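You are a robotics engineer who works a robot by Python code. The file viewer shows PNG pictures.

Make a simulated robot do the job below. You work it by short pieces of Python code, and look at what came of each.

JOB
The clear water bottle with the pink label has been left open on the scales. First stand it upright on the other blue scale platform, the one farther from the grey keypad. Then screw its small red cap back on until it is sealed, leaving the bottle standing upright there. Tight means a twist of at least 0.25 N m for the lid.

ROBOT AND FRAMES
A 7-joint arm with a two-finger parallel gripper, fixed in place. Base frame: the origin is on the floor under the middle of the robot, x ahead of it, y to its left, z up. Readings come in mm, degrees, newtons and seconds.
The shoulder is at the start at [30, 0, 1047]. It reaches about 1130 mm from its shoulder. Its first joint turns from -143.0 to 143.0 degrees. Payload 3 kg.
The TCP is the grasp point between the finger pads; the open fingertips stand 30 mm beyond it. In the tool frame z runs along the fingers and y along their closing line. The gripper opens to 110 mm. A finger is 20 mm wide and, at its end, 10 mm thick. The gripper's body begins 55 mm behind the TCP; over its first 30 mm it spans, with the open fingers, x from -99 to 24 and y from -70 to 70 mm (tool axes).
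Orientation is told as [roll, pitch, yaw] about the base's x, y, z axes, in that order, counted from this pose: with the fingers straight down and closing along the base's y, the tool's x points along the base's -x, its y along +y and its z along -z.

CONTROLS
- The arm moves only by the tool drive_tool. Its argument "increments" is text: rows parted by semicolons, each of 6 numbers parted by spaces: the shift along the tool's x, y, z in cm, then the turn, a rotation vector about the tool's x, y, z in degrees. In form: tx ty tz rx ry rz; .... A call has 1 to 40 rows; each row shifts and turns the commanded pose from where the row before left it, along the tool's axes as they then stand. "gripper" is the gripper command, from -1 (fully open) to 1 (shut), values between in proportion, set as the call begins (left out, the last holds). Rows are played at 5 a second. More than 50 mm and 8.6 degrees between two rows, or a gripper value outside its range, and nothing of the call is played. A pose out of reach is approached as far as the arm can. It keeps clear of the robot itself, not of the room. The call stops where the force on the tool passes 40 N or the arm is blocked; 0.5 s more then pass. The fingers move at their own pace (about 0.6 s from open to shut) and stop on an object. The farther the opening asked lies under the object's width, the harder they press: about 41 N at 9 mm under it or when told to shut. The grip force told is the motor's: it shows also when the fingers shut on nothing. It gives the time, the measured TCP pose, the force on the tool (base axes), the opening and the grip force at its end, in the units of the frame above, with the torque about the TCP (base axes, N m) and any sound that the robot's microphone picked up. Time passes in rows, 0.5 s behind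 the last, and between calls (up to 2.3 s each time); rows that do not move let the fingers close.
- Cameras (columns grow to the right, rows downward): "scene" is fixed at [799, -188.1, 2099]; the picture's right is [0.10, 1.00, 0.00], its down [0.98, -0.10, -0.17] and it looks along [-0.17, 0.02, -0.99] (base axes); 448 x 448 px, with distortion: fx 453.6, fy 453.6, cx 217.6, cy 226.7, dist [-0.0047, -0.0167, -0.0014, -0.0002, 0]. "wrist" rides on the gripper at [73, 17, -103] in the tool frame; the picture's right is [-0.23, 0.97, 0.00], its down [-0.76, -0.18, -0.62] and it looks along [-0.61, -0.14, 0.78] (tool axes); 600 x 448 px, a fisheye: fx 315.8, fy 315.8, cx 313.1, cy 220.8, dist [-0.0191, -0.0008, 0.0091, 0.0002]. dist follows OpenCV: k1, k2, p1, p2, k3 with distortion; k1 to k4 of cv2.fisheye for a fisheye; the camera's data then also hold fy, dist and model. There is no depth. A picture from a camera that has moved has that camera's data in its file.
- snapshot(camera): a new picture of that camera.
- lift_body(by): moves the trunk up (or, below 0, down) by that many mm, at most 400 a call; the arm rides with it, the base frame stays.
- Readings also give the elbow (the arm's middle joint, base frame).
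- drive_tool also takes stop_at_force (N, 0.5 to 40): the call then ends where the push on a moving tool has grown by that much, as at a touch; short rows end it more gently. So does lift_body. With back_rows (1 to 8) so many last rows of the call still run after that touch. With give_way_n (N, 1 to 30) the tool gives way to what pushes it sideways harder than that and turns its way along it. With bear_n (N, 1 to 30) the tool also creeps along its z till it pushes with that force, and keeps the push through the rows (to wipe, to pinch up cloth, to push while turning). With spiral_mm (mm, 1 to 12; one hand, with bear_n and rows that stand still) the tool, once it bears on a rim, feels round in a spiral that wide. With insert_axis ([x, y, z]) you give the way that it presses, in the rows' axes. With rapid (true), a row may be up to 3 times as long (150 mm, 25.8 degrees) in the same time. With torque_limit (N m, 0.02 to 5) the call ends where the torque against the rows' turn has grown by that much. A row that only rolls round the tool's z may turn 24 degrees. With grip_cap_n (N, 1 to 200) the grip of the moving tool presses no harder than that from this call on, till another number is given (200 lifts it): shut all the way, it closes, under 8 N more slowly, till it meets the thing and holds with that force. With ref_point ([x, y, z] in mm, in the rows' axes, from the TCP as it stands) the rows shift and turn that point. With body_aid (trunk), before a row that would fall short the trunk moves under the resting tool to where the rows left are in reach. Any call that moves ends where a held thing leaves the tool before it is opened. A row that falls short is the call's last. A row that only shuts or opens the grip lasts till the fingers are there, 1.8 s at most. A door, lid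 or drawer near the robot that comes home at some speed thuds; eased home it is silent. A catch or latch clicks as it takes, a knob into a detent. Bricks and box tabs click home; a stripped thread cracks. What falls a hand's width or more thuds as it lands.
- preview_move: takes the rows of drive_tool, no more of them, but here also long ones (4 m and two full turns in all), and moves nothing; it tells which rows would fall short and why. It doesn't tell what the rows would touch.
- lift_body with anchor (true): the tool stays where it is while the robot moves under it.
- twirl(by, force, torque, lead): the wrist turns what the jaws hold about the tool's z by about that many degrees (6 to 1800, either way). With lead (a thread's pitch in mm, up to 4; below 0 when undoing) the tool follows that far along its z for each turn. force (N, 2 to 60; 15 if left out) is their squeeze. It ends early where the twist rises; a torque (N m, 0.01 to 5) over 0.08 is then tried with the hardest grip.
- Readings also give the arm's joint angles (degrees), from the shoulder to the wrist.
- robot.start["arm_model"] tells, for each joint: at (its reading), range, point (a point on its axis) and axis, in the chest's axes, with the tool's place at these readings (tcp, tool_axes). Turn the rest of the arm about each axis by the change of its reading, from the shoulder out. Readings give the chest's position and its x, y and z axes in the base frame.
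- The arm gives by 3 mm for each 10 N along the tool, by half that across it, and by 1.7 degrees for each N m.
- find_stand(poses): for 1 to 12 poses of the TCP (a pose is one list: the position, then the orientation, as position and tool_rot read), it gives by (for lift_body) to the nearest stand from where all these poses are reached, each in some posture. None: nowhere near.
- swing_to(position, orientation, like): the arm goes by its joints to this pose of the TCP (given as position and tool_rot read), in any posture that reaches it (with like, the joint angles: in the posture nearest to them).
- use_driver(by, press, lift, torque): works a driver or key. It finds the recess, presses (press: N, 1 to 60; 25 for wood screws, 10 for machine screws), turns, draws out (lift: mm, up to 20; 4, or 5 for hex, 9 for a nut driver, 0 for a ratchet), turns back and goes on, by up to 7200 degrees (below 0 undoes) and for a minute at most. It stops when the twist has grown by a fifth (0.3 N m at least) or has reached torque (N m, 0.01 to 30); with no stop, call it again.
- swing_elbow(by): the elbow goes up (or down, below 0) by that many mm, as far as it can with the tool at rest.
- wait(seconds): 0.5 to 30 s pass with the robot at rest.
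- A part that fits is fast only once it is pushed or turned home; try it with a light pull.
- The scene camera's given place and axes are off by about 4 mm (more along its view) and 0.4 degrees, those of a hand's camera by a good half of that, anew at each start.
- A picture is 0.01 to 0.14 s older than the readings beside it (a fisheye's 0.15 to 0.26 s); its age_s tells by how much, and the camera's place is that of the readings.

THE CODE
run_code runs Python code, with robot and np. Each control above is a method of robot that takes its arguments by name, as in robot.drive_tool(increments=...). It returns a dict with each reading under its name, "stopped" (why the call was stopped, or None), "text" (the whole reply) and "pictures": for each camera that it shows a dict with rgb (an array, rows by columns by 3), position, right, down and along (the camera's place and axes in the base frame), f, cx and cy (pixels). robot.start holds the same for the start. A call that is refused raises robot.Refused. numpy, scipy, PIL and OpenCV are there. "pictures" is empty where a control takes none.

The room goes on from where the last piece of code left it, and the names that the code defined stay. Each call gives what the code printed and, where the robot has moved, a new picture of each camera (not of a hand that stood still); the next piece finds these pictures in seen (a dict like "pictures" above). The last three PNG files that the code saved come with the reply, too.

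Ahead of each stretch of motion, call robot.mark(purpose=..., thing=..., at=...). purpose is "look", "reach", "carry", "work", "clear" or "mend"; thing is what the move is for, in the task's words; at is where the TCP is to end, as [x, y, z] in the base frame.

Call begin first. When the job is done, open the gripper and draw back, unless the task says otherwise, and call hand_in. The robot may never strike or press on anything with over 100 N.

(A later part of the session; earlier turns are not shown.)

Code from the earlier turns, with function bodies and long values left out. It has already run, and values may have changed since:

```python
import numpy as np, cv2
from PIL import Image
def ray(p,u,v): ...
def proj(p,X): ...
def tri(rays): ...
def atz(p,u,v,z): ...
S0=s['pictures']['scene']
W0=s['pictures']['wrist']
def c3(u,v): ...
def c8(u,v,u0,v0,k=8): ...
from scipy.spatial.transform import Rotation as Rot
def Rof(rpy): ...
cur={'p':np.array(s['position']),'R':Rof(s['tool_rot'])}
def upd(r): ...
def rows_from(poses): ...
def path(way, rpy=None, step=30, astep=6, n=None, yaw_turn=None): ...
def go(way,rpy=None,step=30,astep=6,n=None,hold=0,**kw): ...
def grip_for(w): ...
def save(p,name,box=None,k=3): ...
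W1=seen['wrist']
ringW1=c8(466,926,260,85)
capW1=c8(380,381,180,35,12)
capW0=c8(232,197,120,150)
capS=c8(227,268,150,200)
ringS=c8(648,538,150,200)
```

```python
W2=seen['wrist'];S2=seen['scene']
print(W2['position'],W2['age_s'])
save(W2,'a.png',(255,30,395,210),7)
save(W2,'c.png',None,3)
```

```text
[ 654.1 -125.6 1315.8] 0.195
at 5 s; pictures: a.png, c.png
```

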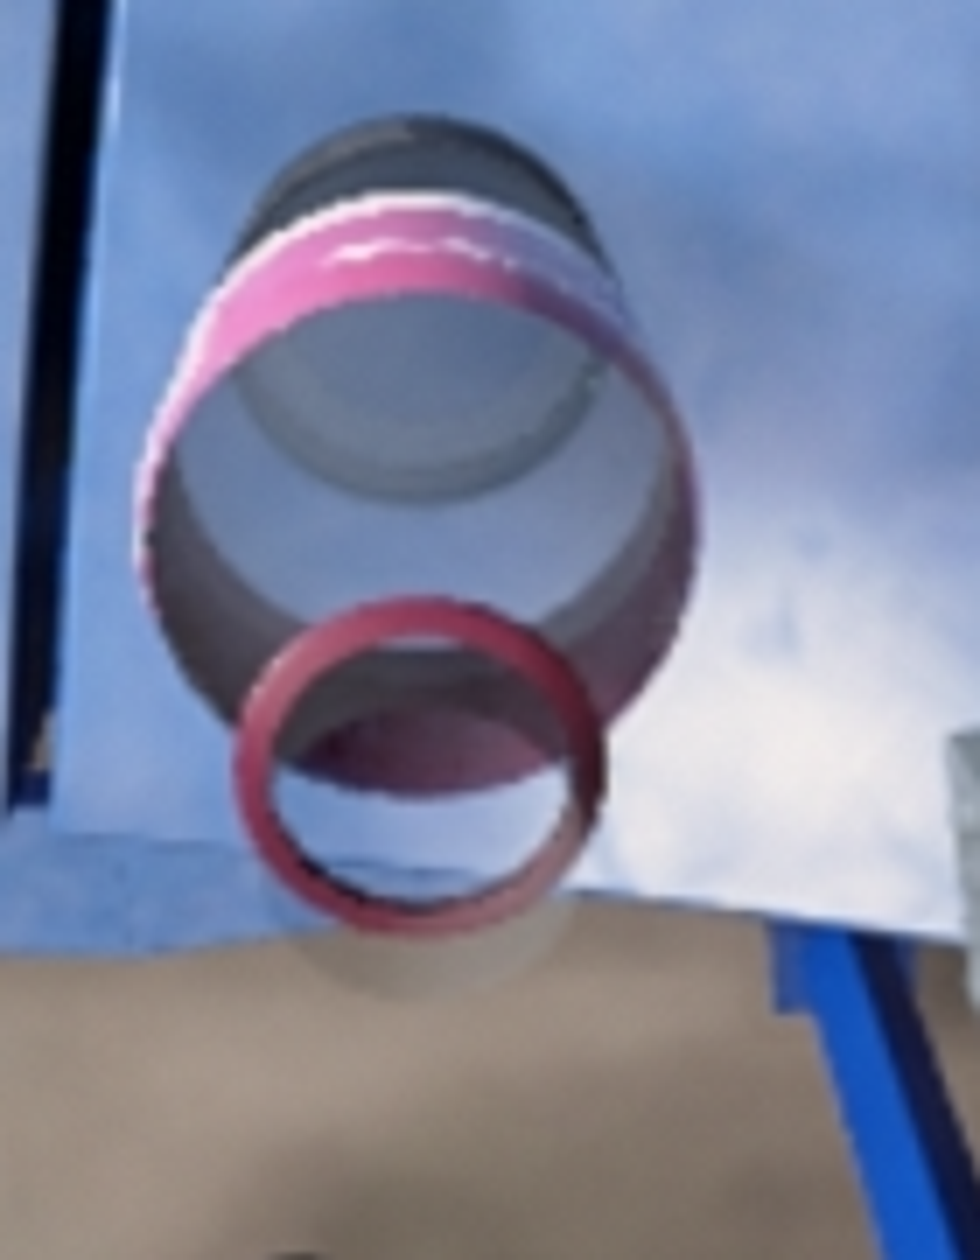

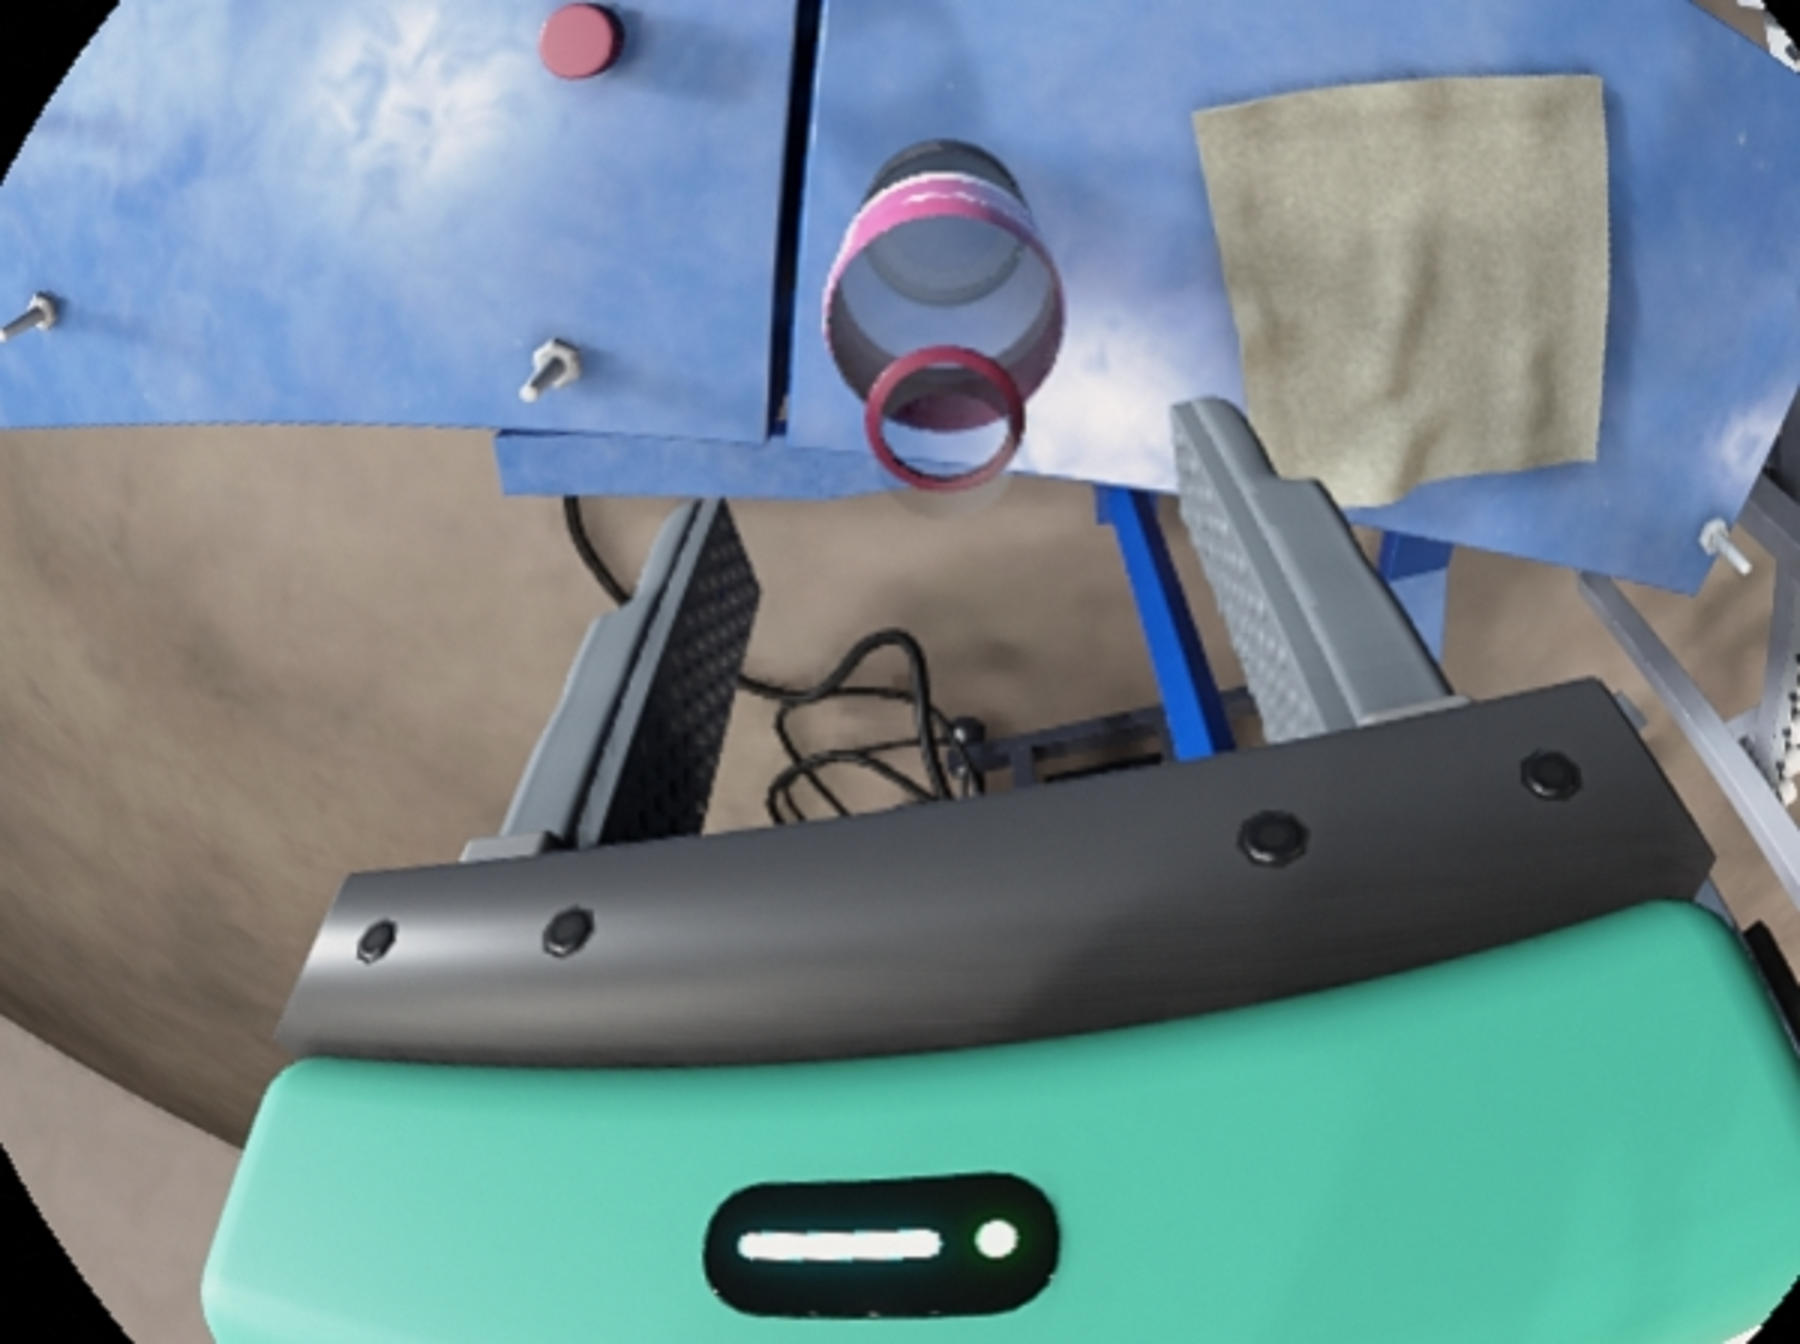

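```python
ringW2=c8(421,768,255,30,7)
print('ring',tri([ray(W1,*ringW1),ray(W2,*ringW2)]))
print('cap',tri([ray(W0,*capW0),ray(W1,*capW1),ray(W2,*c3(577,42))]))
for k,(b,c,d) in {'cloth1':((767,551),(1162,263),(1194,112)),'cloth2':((1044,480),(1526,208),(1601,76)),'cloth3':((1094,702),None,(1596,460))}.items():
    print(k,tri([ray(W,*c3(*x)) for W,x in zip((W0,W1,W2),(b,c,d)) if x]))
print('L3',tri([ray(W2,*c3(766,442)),ray(W1,*c3(797,533))]))
print('boltTip',tri([ray(W2,*c3(528,394)),ray(W1,*c3(599,498))]))
def toolpt(r,t): return np.array(r['position'])+Rof(r['tool_rot'])@np.array(t,float)
for t in [(10,-35,30),(-10,-35,30),(10,35,30),(-10,35,30)]: print(t,(proj(W2,toolpt(cur['r'],t))+.5)*3-.5)
def circ(c,rad,n=72):
    a=np.linspace(0,2*np.pi,n,endpoint=False); return np.array(c,float)+rad*np.stack([np.cos(a),np.sin(a),0*a],1)
def overlay(p,name,box,k,curves,enh=False):
    im=p['rgb'][box[1]:box[3],box[0]:box[2]]
    im=np.array(Image.fromarray(im).resize((im.shape[1]*k,im.shape[0]*k),Image.BICUBIC))
    for C in curves:
        for u,v in proj(p,C): cv2.circle(im,(int(round((u-box[0]+.5)*k-.5)),int(round((v-box[1]+.5)*k-.5))),2,(0,255,0),-1)
    Image.fromarray(im).save(name)
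X,_=tri([ray(W1,*ringW1),ray(W2,*ringW2)])
cv=[circ(X,16),circ(X+[0,0,16],12.5),circ([X[0],X[1],932],31)]
overlay(W2,'a.png',(255,30,395,210),7,cv);overlay(W1,'b.png',(260,85,380,235),8,cv)
```

```text
ring (array([ 731.47645707, -141.80762933, 1135.46167438]), [0.6, 0.6])
cap (array([ 612.89439928, -260.84986903,  939.5381604 ]), [1.8, 1.2, 1.2])
cloth1 (array([702.16491255, -34.36780894, 933.96608304]), [1.1, 1.2, 1.2])
cloth2 (array([691.55153447, 162.56382668, 935.70327918]), [2.0, 1.2, 2.0])
cloth3 (array([890.16856478, 168.87513939, 937.5966128 ]), [2.0, 2.0])
L3 (array([ 820.40749226, -249.1158723 ,  906.75079788]), [0.3, 0.3])
boltTip (array([ 748.24995018, -327.9891163 ,  956.31770751]), [0.9, 0.9])
(10, -35, 30) [[724.46912973 503.09176777]]
(-10, -35, 30) [[764.2384349  601.53952803]]
(10, 35, 30) [[1158.45615538  412.62279628]]
(-10, 35, 30) [[1171.75390493  522.2111415 ]]
at 5 s; pictures: a.png, b.png
```

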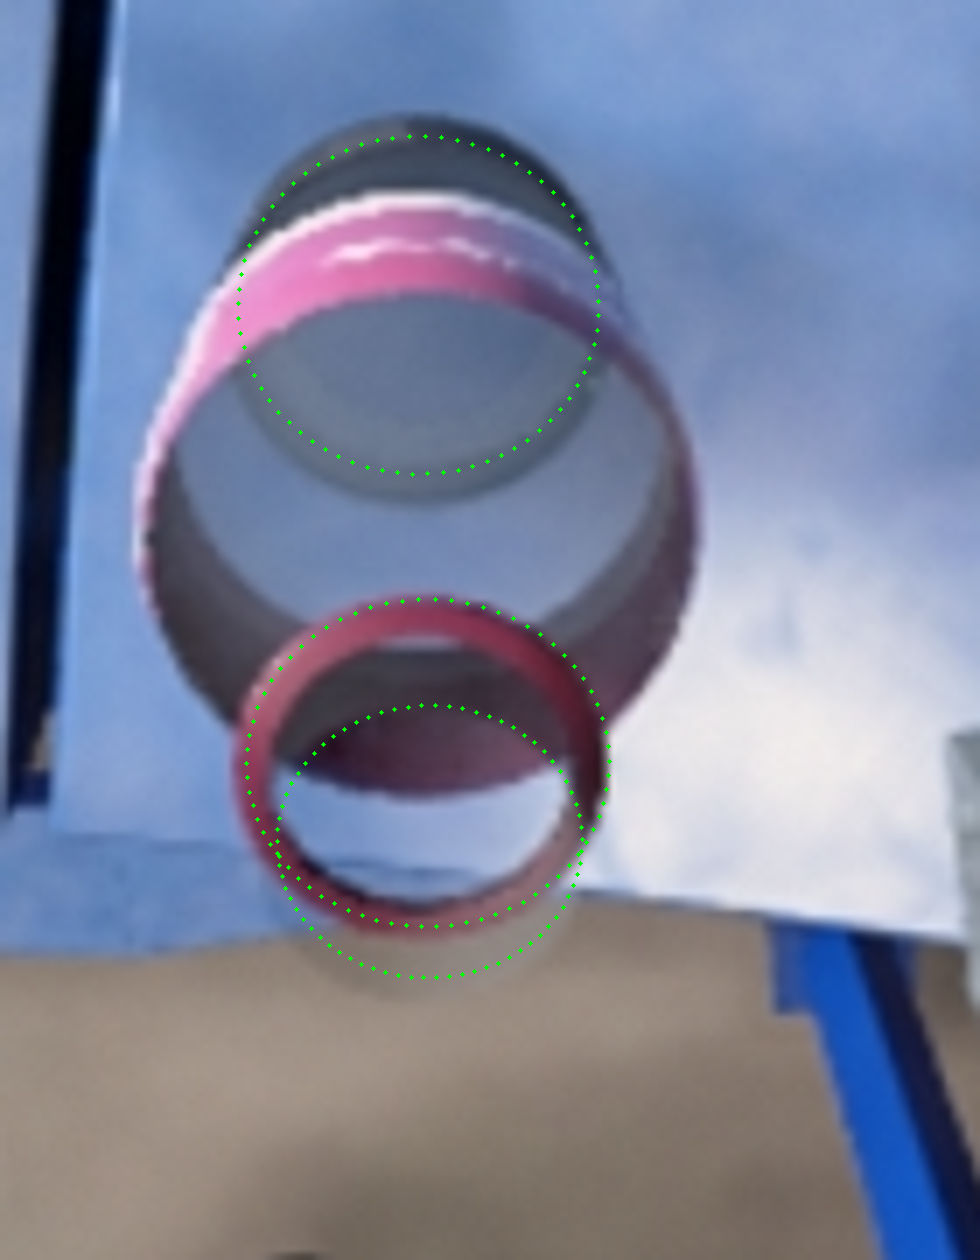

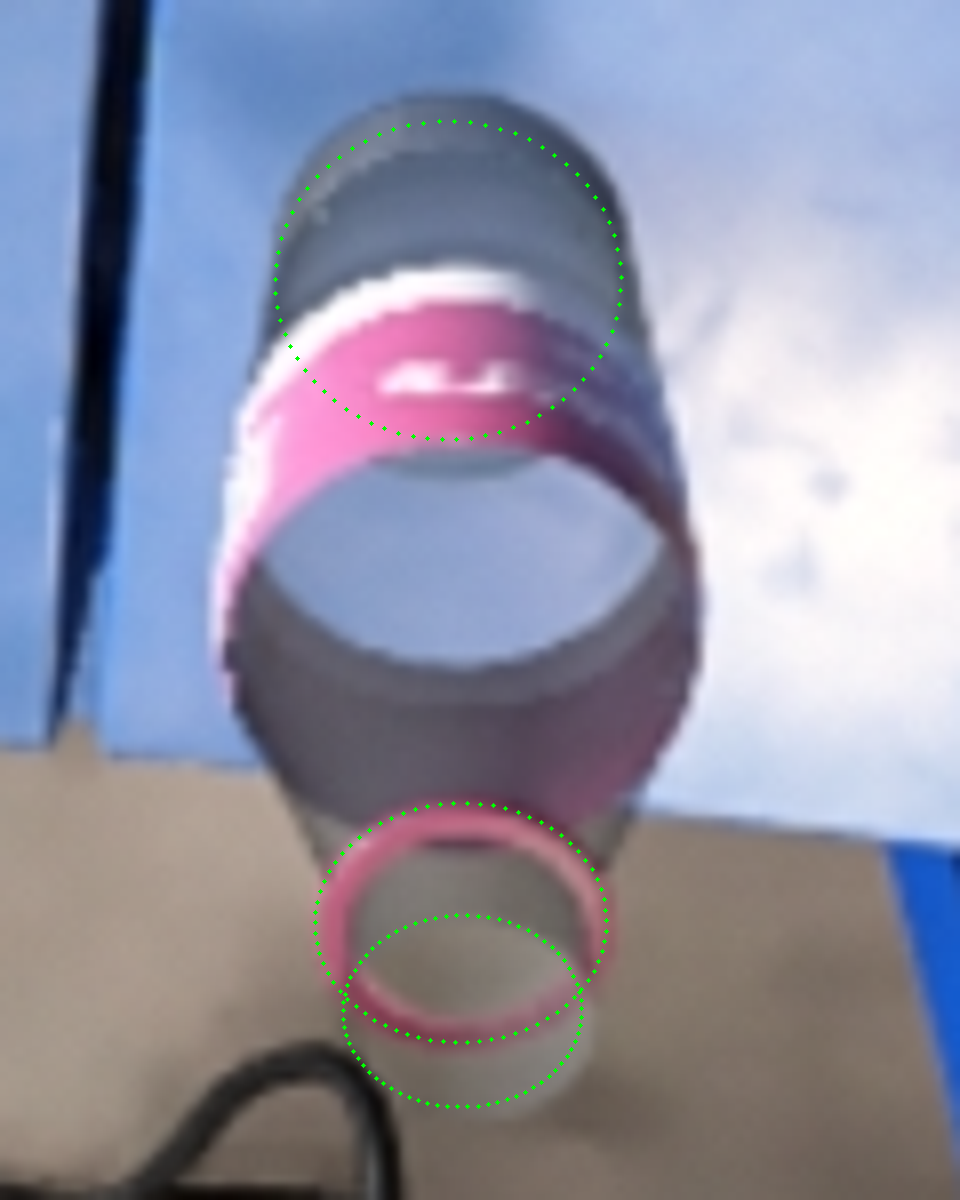

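```python
def prev(seq):
    ps=[];p,R=cur['p'],cur['R']
    for q,rpy in seq:
        q=np.array(q,float);Q=Rof(rpy);w=Rot.from_matrix(R.T@Q).as_rotvec()
        ps.append((q,Q));p,R=q,Q
    return robot.preview_move(increments=rows_from(ps))['text']
print(prev([([732,-142,1169],[0,0,0]),([732,-142,1200],[0,0,0]),([650,-300,1210],[0,0,60]),([570,-430,1200],[0,0,120]),([570,-430,1165],[0,0,120]),([570,-430,1215],[0,0,120]),([613,-261,1200],[0,0,120]),([613,-261,958],[0,0,120]),([613,-261,1200],[0,0,120]),([570,-430,1200],[0,0,120]),([570,-430,1170],[0,0,120]),([570,-430,1170],[0,0,0]),([570,-430,1170],[0,0,-100]),([570,-430,1170],[0,0,-200])]))
pts=[circ([570,-430+0,930],35,24),circ([613,-261,940],15,12)]
overlay(W1,'a.png',(0,0,400,250),3,pts)
```

```text
every row is in reach
at 5 s; pictures: scene, wrist, a.png
```

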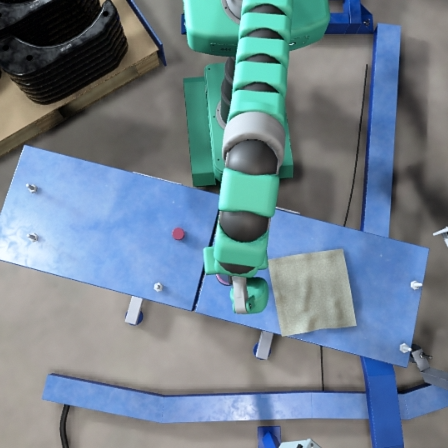

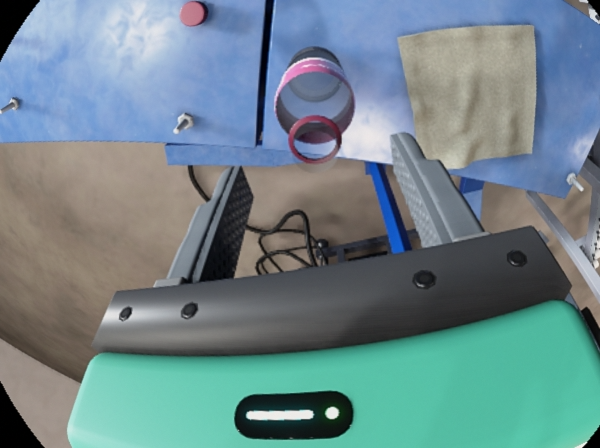

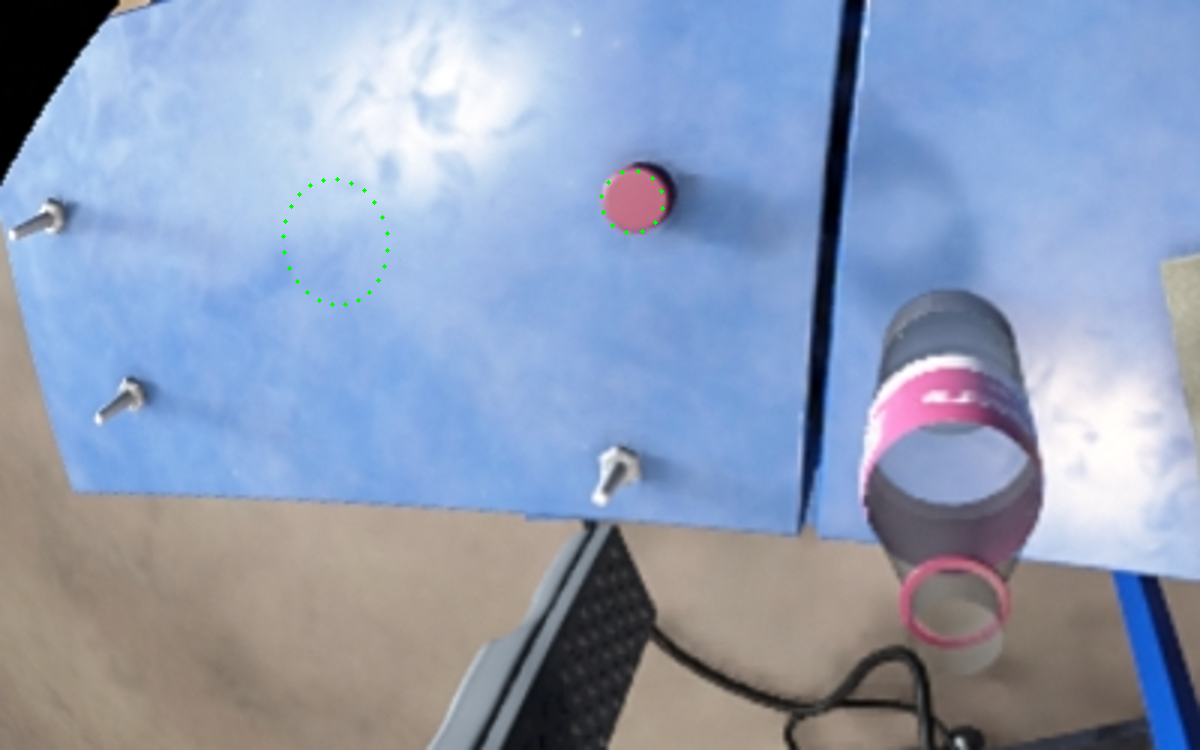

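```python
robot.mark(purpose='reach',thing='clear water bottle with the pink label',at=[732,-142,1169])
r=go([[732,-142,1195],[732,-142,1169]],[0,0,0],step=15,gripper=grip_for(50))
W3=robot.snapshot(camera='wrist')['pictures']['wrist']
cv=[circ([731.5,-142,1135.5],16.5),circ([731.5,-142,1153],13.5)]
overlay(W3,'a.png',(230,100,400,270),6,cv)
```

```text
{'stopped': None, 't': 6.4, 'position': [731.8, -141.9, 1169.7], 'tool_rot': [0.0, 0.3, -0.5], 'contact_force': [0.2, 0.0, -0.1], 'ft_torque': [0.04, 0.0, -0.02], 'width': 49.9, 'grip_force': 0.1, 'joint angles': [5.9, 22.0, 3.5, 1.9, -3.0, 35.4, -12.6], 'elbow': [501.8, -86.7, 1413.1], "joints allow a turn about the tool's z of": [190.0, -170.0], 'trunk travel left (down, up)': [-425.0, 65.0]}
at 6 s; pictures: scene, wrist, a.png
```

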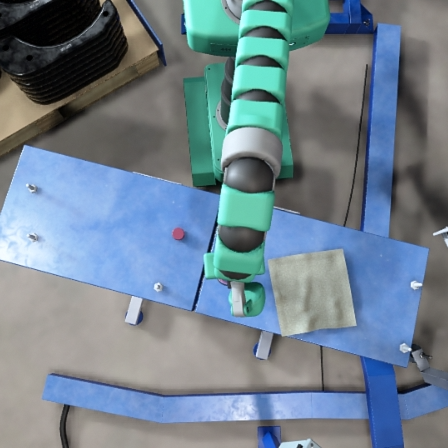

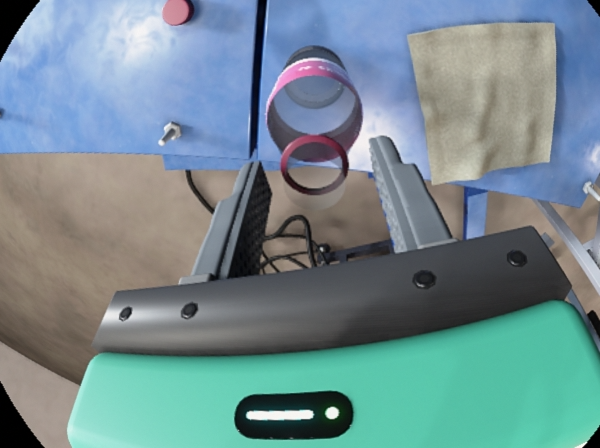

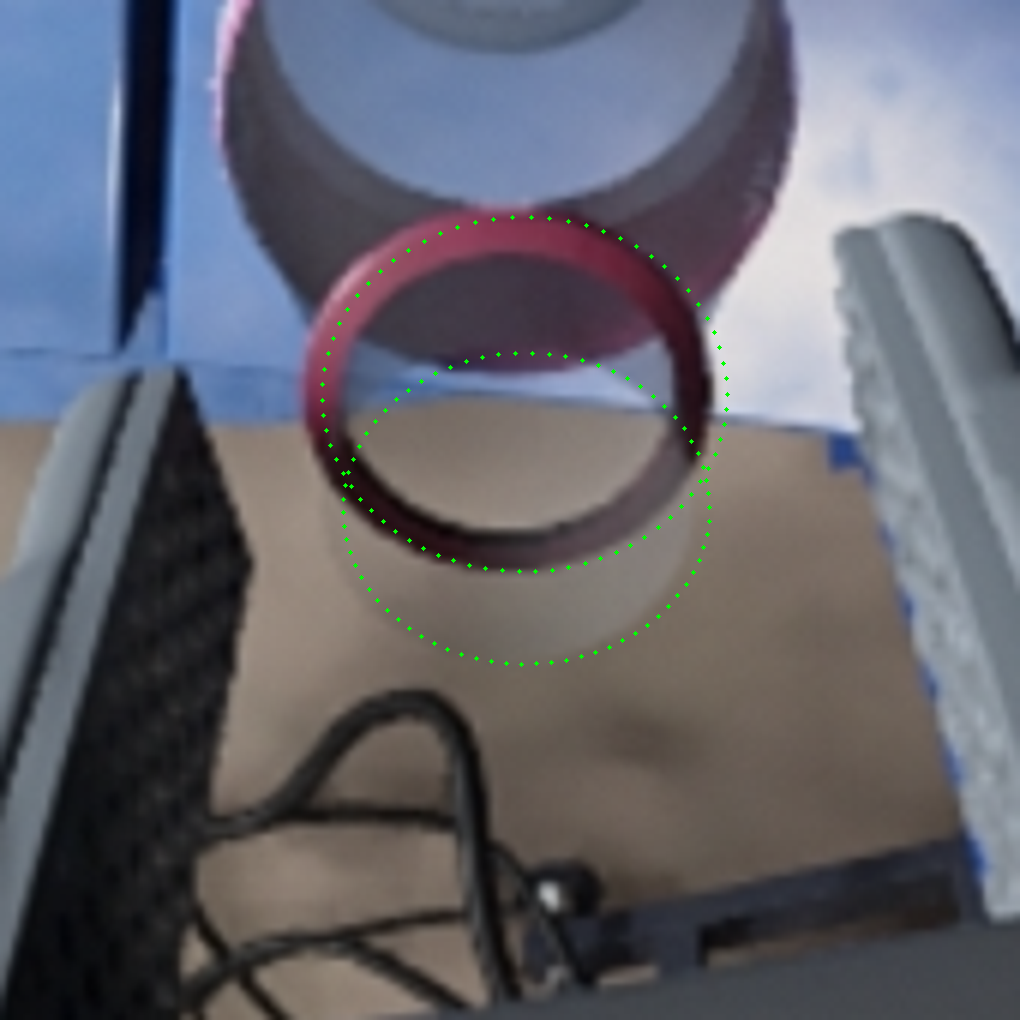

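```python
robot.mark(purpose='reach',thing='clear water bottle with the pink label',at=[731.8,-143,1169.5])
r=upd(robot.drive_tool(increments='0 -0.12 0 0 0 0; 0 0 0 0 0 0; 0 0 0 0 0 0; 0 0 0 0 0 0; 0 0 0 0 0 0',gripper=1,grip_cap_n=20))
W4=robot.snapshot(camera='wrist')['pictures']['wrist']
overlay(W4,'a.png',(230,30,400,270),5,[])
```

```text
{'stopped': None, 't': 7.6, 'position': [732.0, -142.2, 1167.9], 'tool_rot': [-0.1, 0.0, -0.5], 'contact_force': [0.5, -0.6, 0.3], 'mean force': [0.04, -0.08, 0.13], 'ft_torque': [-0.02, -0.03, 0.01], 'width': 28.4, 'grip_force': 13.6, 'joint angles': [5.9, 21.9, 3.5, 2.2, -3.0, 35.1, -12.7], 'elbow': [497.7, -87.0, 1413.8], "joints allow a turn about the tool's z of": [190.0, -170.0], 'trunk travel left (down, up)': [-425.0, 65.0]}
at 8 s; pictures: scene, wrist, a.png
```

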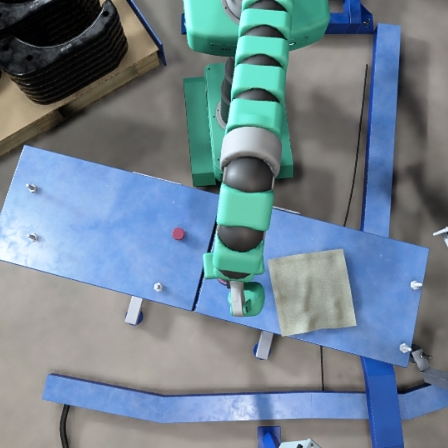

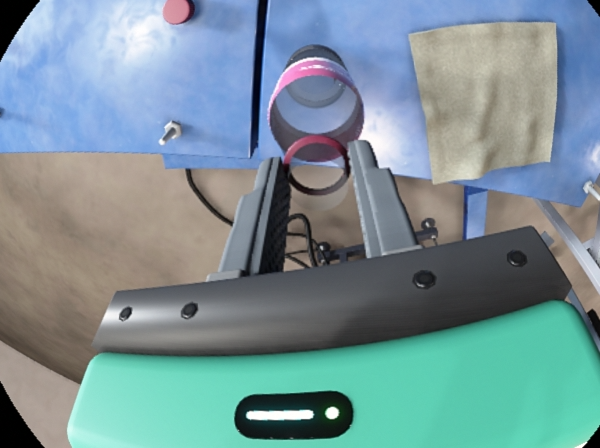

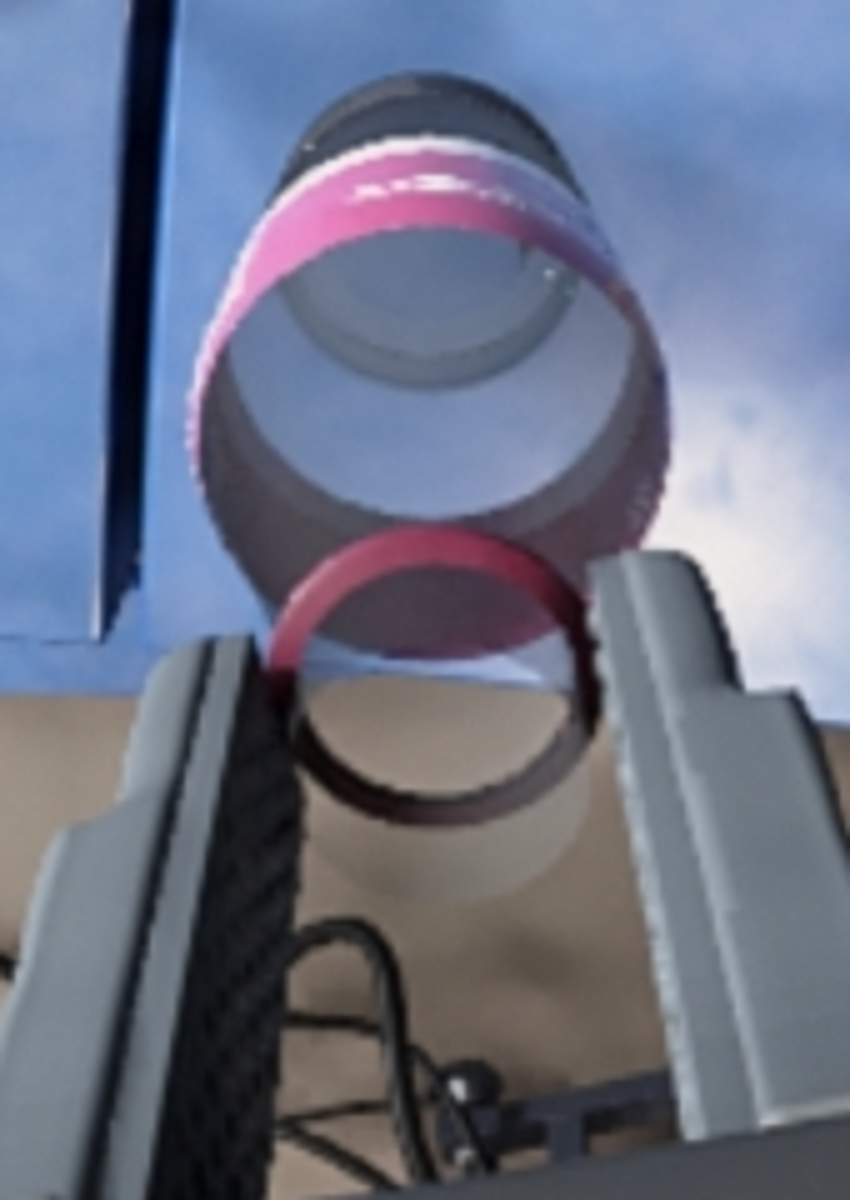

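```python
grasp_r=cur['r']
robot.mark(purpose='carry',thing='clear water bottle with the pink label',at=[570,-430,1168])
r=go([[732,-142.2,1185],[726,-152,1200]],[0,0,0],n=5)
W5=robot.snapshot(camera='wrist')['pictures']['wrist']
overlay(W5,'a.png',(230,30,400,270),5,[])
```

```text
{'stopped': None, 't': 9.1, 'position': [726.2, -152.3, 1200.2], 'tool_rot': [-0.1, 0.1, 0.1], 'contact_force': [0.6, 0.5, -1.7], 'ft_torque': [0.02, 0.02, -0.02], 'width': 27.8, 'grip_force': 18.3, 'joint angles': [6.8, 22.1, 3.4, 0.2, -3.0, 37.5, -14.3], 'elbow': [493.4, -95.9, 1420.4], "joints allow a turn about the tool's z of": [190.0, -160.0], 'trunk travel left (down, up)': [-425.0, 65.0]}
at 9 s; pictures: scene, wrist, a.png
```

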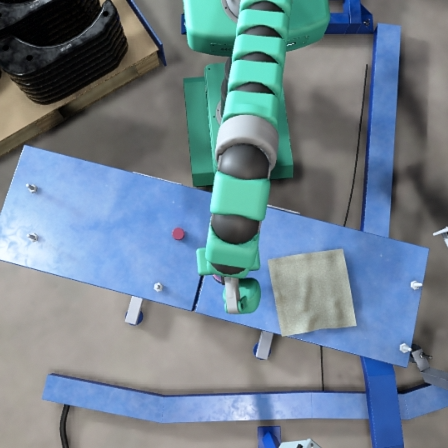

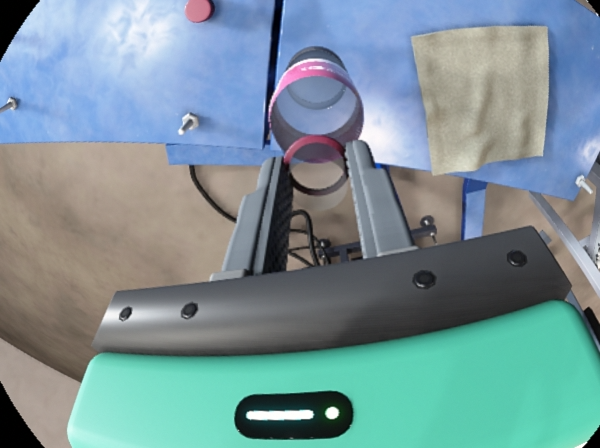

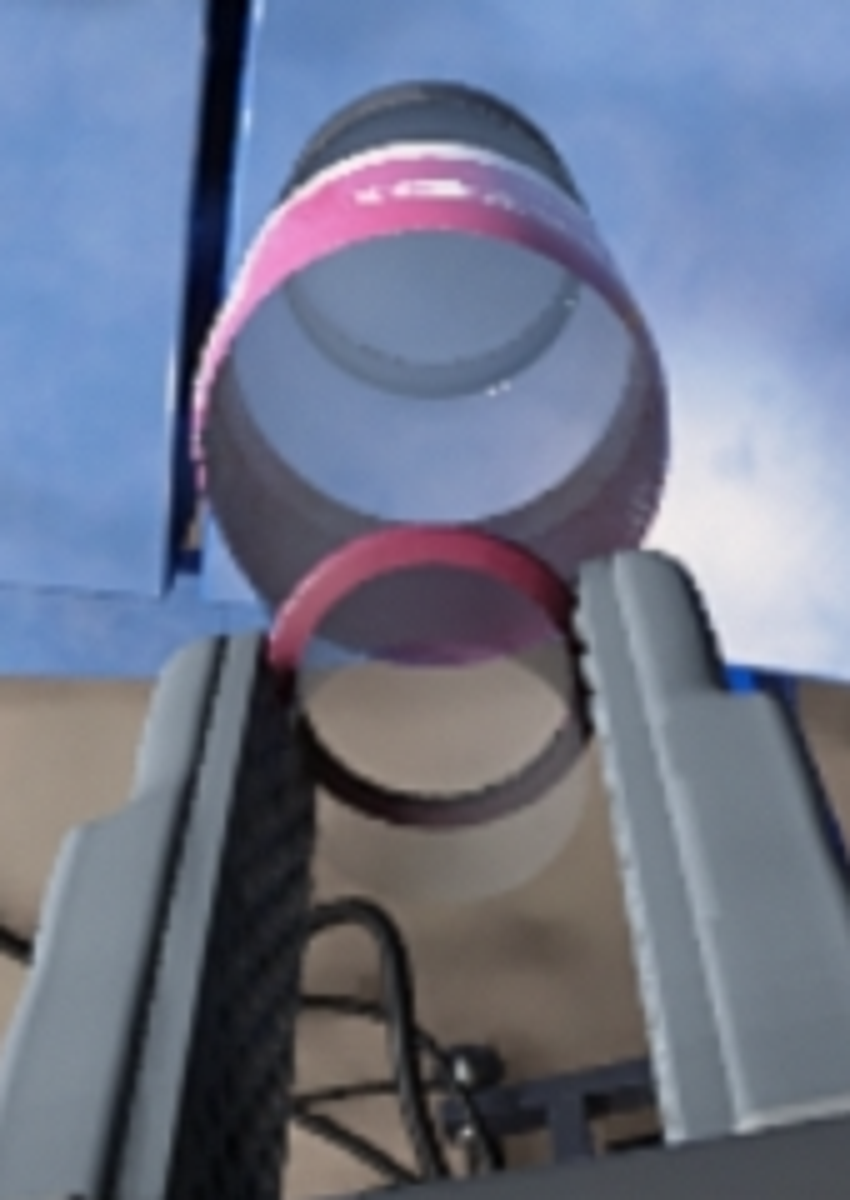

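```python
robot.mark(purpose='carry',thing='clear water bottle with the pink label',at=[570,-430,1168])
r=go([[700,-200,1222],[585,-405,1222],[570,-430,1205],[570,-430,1182]],[0,0,120],n=20)
W6=robot.snapshot(camera='wrist')['pictures']['wrist']
overlay(W6,'a.png',(230,30,400,270),5,[])
```

```text
{'stopped': None, 't': 13.5, 'position': [570.0, -430.2, 1181.9], 'tool_rot': [-0.3, -0.3, 120.1], 'contact_force': [0.5, 0.1, -0.2], 'ft_torque': [0.0, -0.02, -0.02], 'width': 27.7, 'grip_force': 18.7, 'joint angles': [37.4, 19.2, 0.9, 5.9, -0.5, 32.9, -159.0], 'elbow': [381.6, -282.9, 1446.6], "joints allow a turn about the tool's z of": [340.0, -10.0], 'trunk travel left (down, up)': [-425.0, 65.0]}
at 13 s; pictures: scene, wrist, a.png
```

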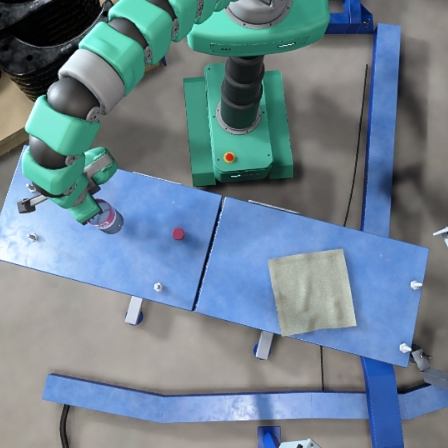

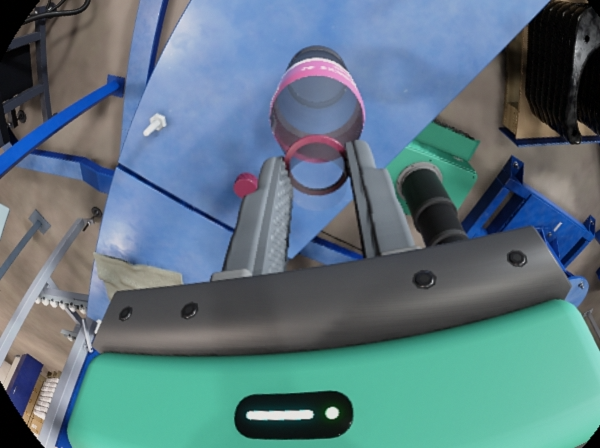

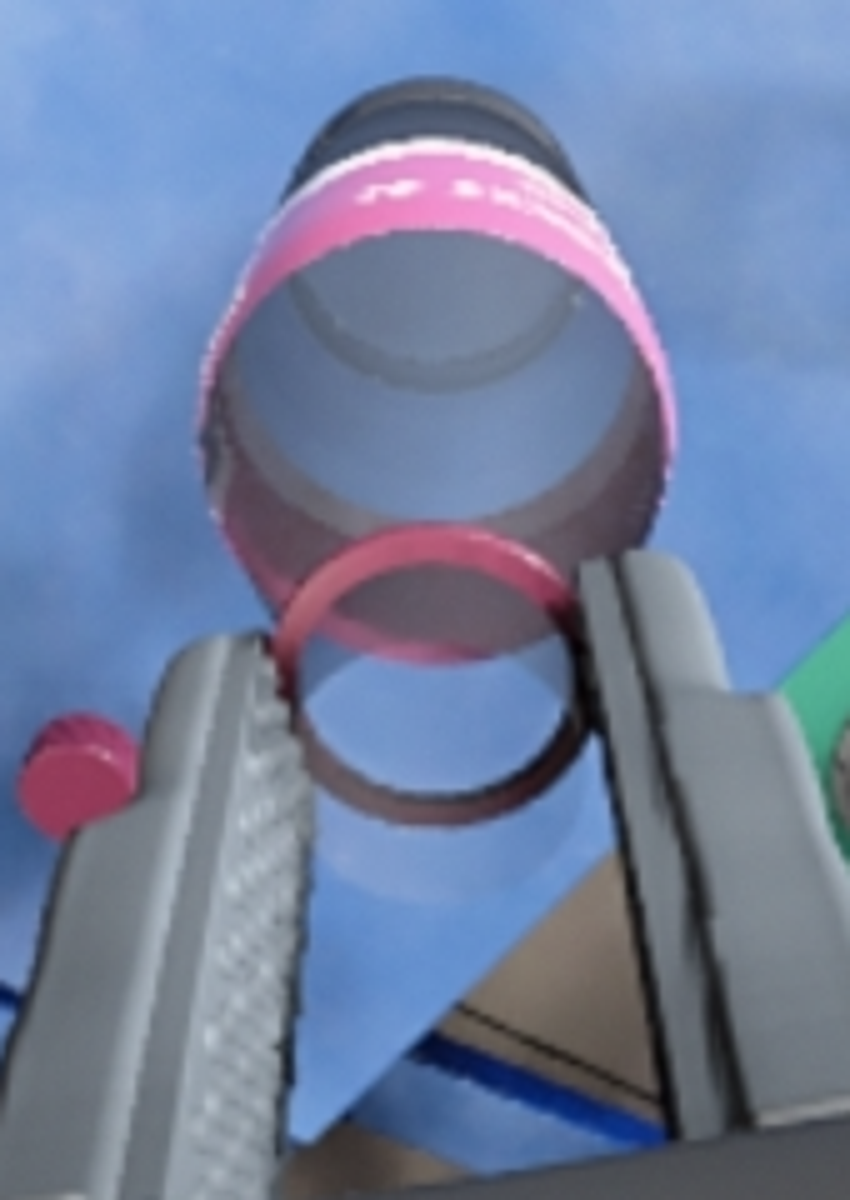

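```python
robot.mark(purpose='carry',thing='clear water bottle with the pink label',at=[570,-430,1167])
ps=[(np.array([570,-430,z]),Rof([0,0,120])) for z in (1177,1173,1171,1169.5,1168,1166.5,1165,1163.5,1162,1160.5,1159)]
r=upd(robot.drive_tool(increments=rows_from(ps),stop_at_force=2.5))
print(r['text'])
W7=robot.snapshot(camera='wrist')['pictures']['wrist']
overlay(W7,'a.png',(230,30,400,270),5,[])
```

```text
{'stopped': "stopped in row 6: the force on the tool changed by as much as was asked; the commanded pose now lies on the row's line, as far along as the tool got", 't': 15.2, 'position': [568.8, -429.8, 1168.1], 'tool_rot': [0.0, 0.1, 120.0], 'contact_force': [-0.5, -0.1, 0.2], 'ft_torque': [0.04, -0.05, -0.02], 'width': 27.7, 'grip_force': 17.9, 'joint angles': [37.4, 19.0, 0.8, 6.9, -0.8, 31.8, -158.8], 'elbow': [384.1, -280.9, 1446.1], "joints allow a turn about the tool's z of": [340.0, -10.0], 'trunk travel left (down, up)': [-426.0, 64.0], 'stopped in row 6': "the force on the tool changed by as much as was asked; the commanded pose now lies on the row's line, as far along as the tool got"}
t: 15.2
position: [568.8, -429.8, 1168.1]
tool_rot: [0.0, 0.1, 120.0]
contact_force: [-0.5, -0.1, 0.2]
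ft_torque: [0.04, -0.05, -0.02]
width: 27.7
grip_force: 17.9
joint angles: [37.4, 19.0, 0.8, 6.9, -0.8, 31.8, -158.8]
elbow: [384.1, -280.9, 1446.1]
joints allow a turn about the tool's z of: [340.0, -10.0]
trunk travel left (down, up): [-426.0, 64.0]
chest position: [1.5, 0.8, 1131.3]
chest axes: [[1.0, -0.0001, -0.0006], [0.0001, 1.0, 0.0], [0.0006, 0.0, 1.0]]
stopped in row 6: the force on the tool changed by as much as was asked; the commanded pose now lies on the row's line, as far along as the tool got
at 15 s; pictures: scene, wrist, a.png
```

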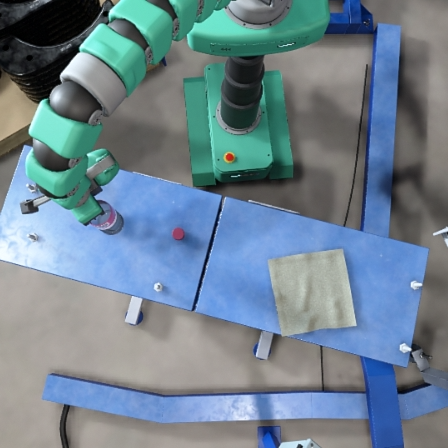

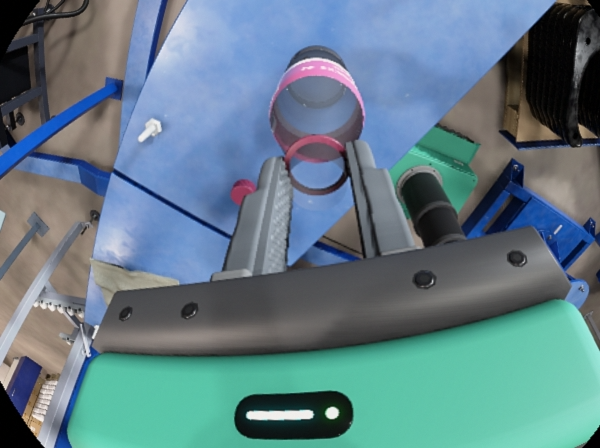

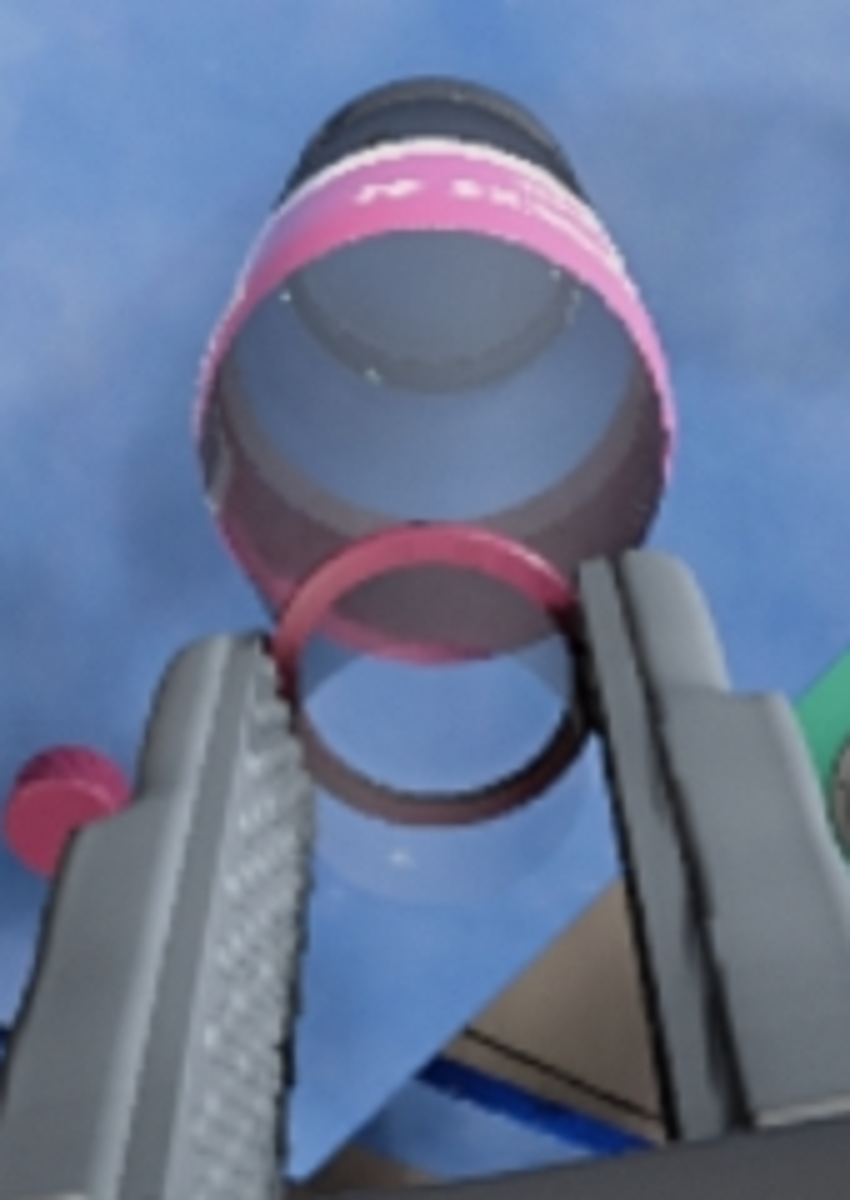

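```python
place_r=cur['r']
robot.mark(purpose='clear',thing='clear water bottle with the pink label',at=[569,-430,1168])
r=upd(robot.drive_tool(increments='0 0 0 0 0 0',gripper=grip_for(58)))
rel_r=r
W8=robot.snapshot(camera='wrist')['pictures']['wrist']
cv=[circ([569,-430,1135.5],16.5),circ([569,-430,1153],13.5)]
overlay(W8,'a.png',(230,30,400,270),5,cv)
```

```text
{'stopped': None, 't': 15.7, 'position': [570.3, -430.4, 1168.5], 'tool_rot': [0.0, 0.0, 120.0], 'contact_force': [-0.7, 1.3, 0.3], 'mean force': [-0.41, 0.17, 0.8], 'ft_torque': [-0.05, 0.02, -0.02], 'width': 57.6, 'grip_force': 0.1, 'joint angles': [37.4, 19.1, 0.8, 6.8, -0.8, 31.8, -158.8], 'elbow': [386.3, -280.0, 1443.5], "joints allow a turn about the tool's z of": [340.0, -10.0], 'trunk travel left (down, up)': [-426.0, 64.0]}
at 16 s; pictures: scene, wrist, a.png
```

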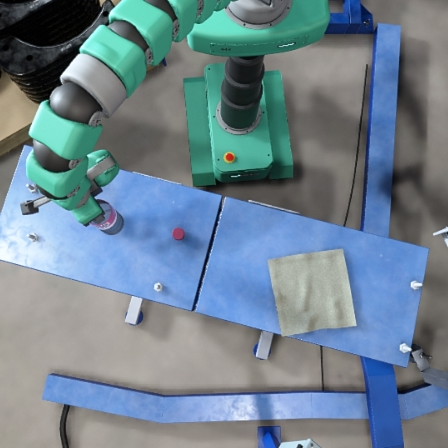

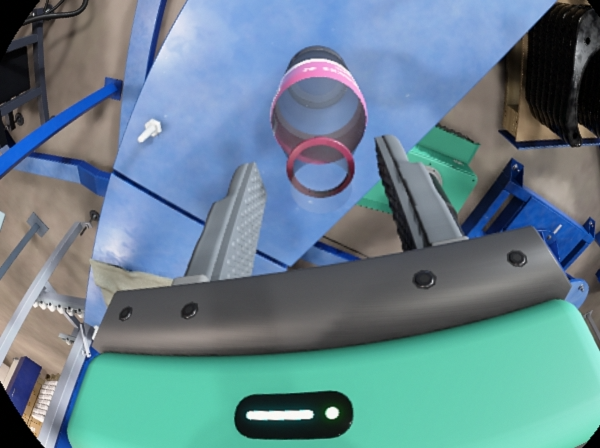

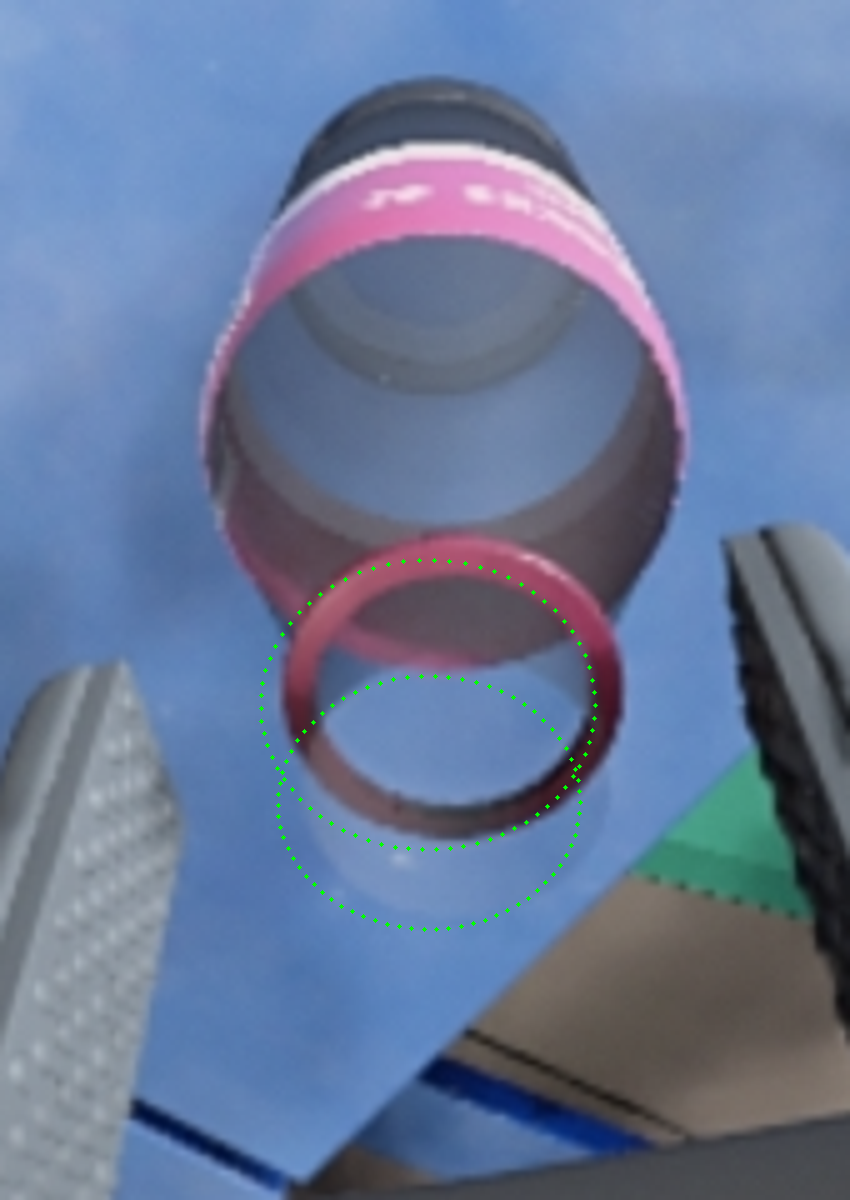

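```python
W9=robot.snapshot(camera='wrist')['pictures']['wrist']
overlay(W9,'b.png',(270,120,370,230),10,[])
robot.mark(purpose='reach',thing='small red cap',at=[613,-261,1010])
r=go([[570,-430,1225],[600,-320,1215],[613,-261,1150],[613,-261,1010]],[0,0,120],step=38)
W10=robot.snapshot(camera='wrist')['pictures']['wrist']
u,v=proj(W10,[613,-261,940])[0];print(u,v)
bx=(int(u)-50,int(v)-50,int(u)+50,int(v)+50);print(bx)
overlay(W10,'a.png',bx,10,[circ([613,-261,940],15.5,36)])
```

```text
{'stopped': None, 't': 18.8, 'position': [613.6, -262.4, 1010.7], 'tool_rot': [0.0, 0.0, 120.0], 'contact_force': [0.2, -0.2, 0.2], 'ft_torque': [0.0, 0.0, -0.04], 'width': 57.6, 'grip_force': 0.0, 'joint angles': [27.3, 18.0, -2.6, 16.4, 3.5, 20.0, -144.8], 'elbow': [439.8, -179.6, 1393.4], "joints allow a turn about the tool's z of": [310.0, -30.0], 'trunk travel left (down, up)': [-426.0, 64.0]}
312.5021715353031 139.15059731840137
(262, 89, 362, 189)
at 19 s; pictures: scene, wrist, b.png, a.png
```

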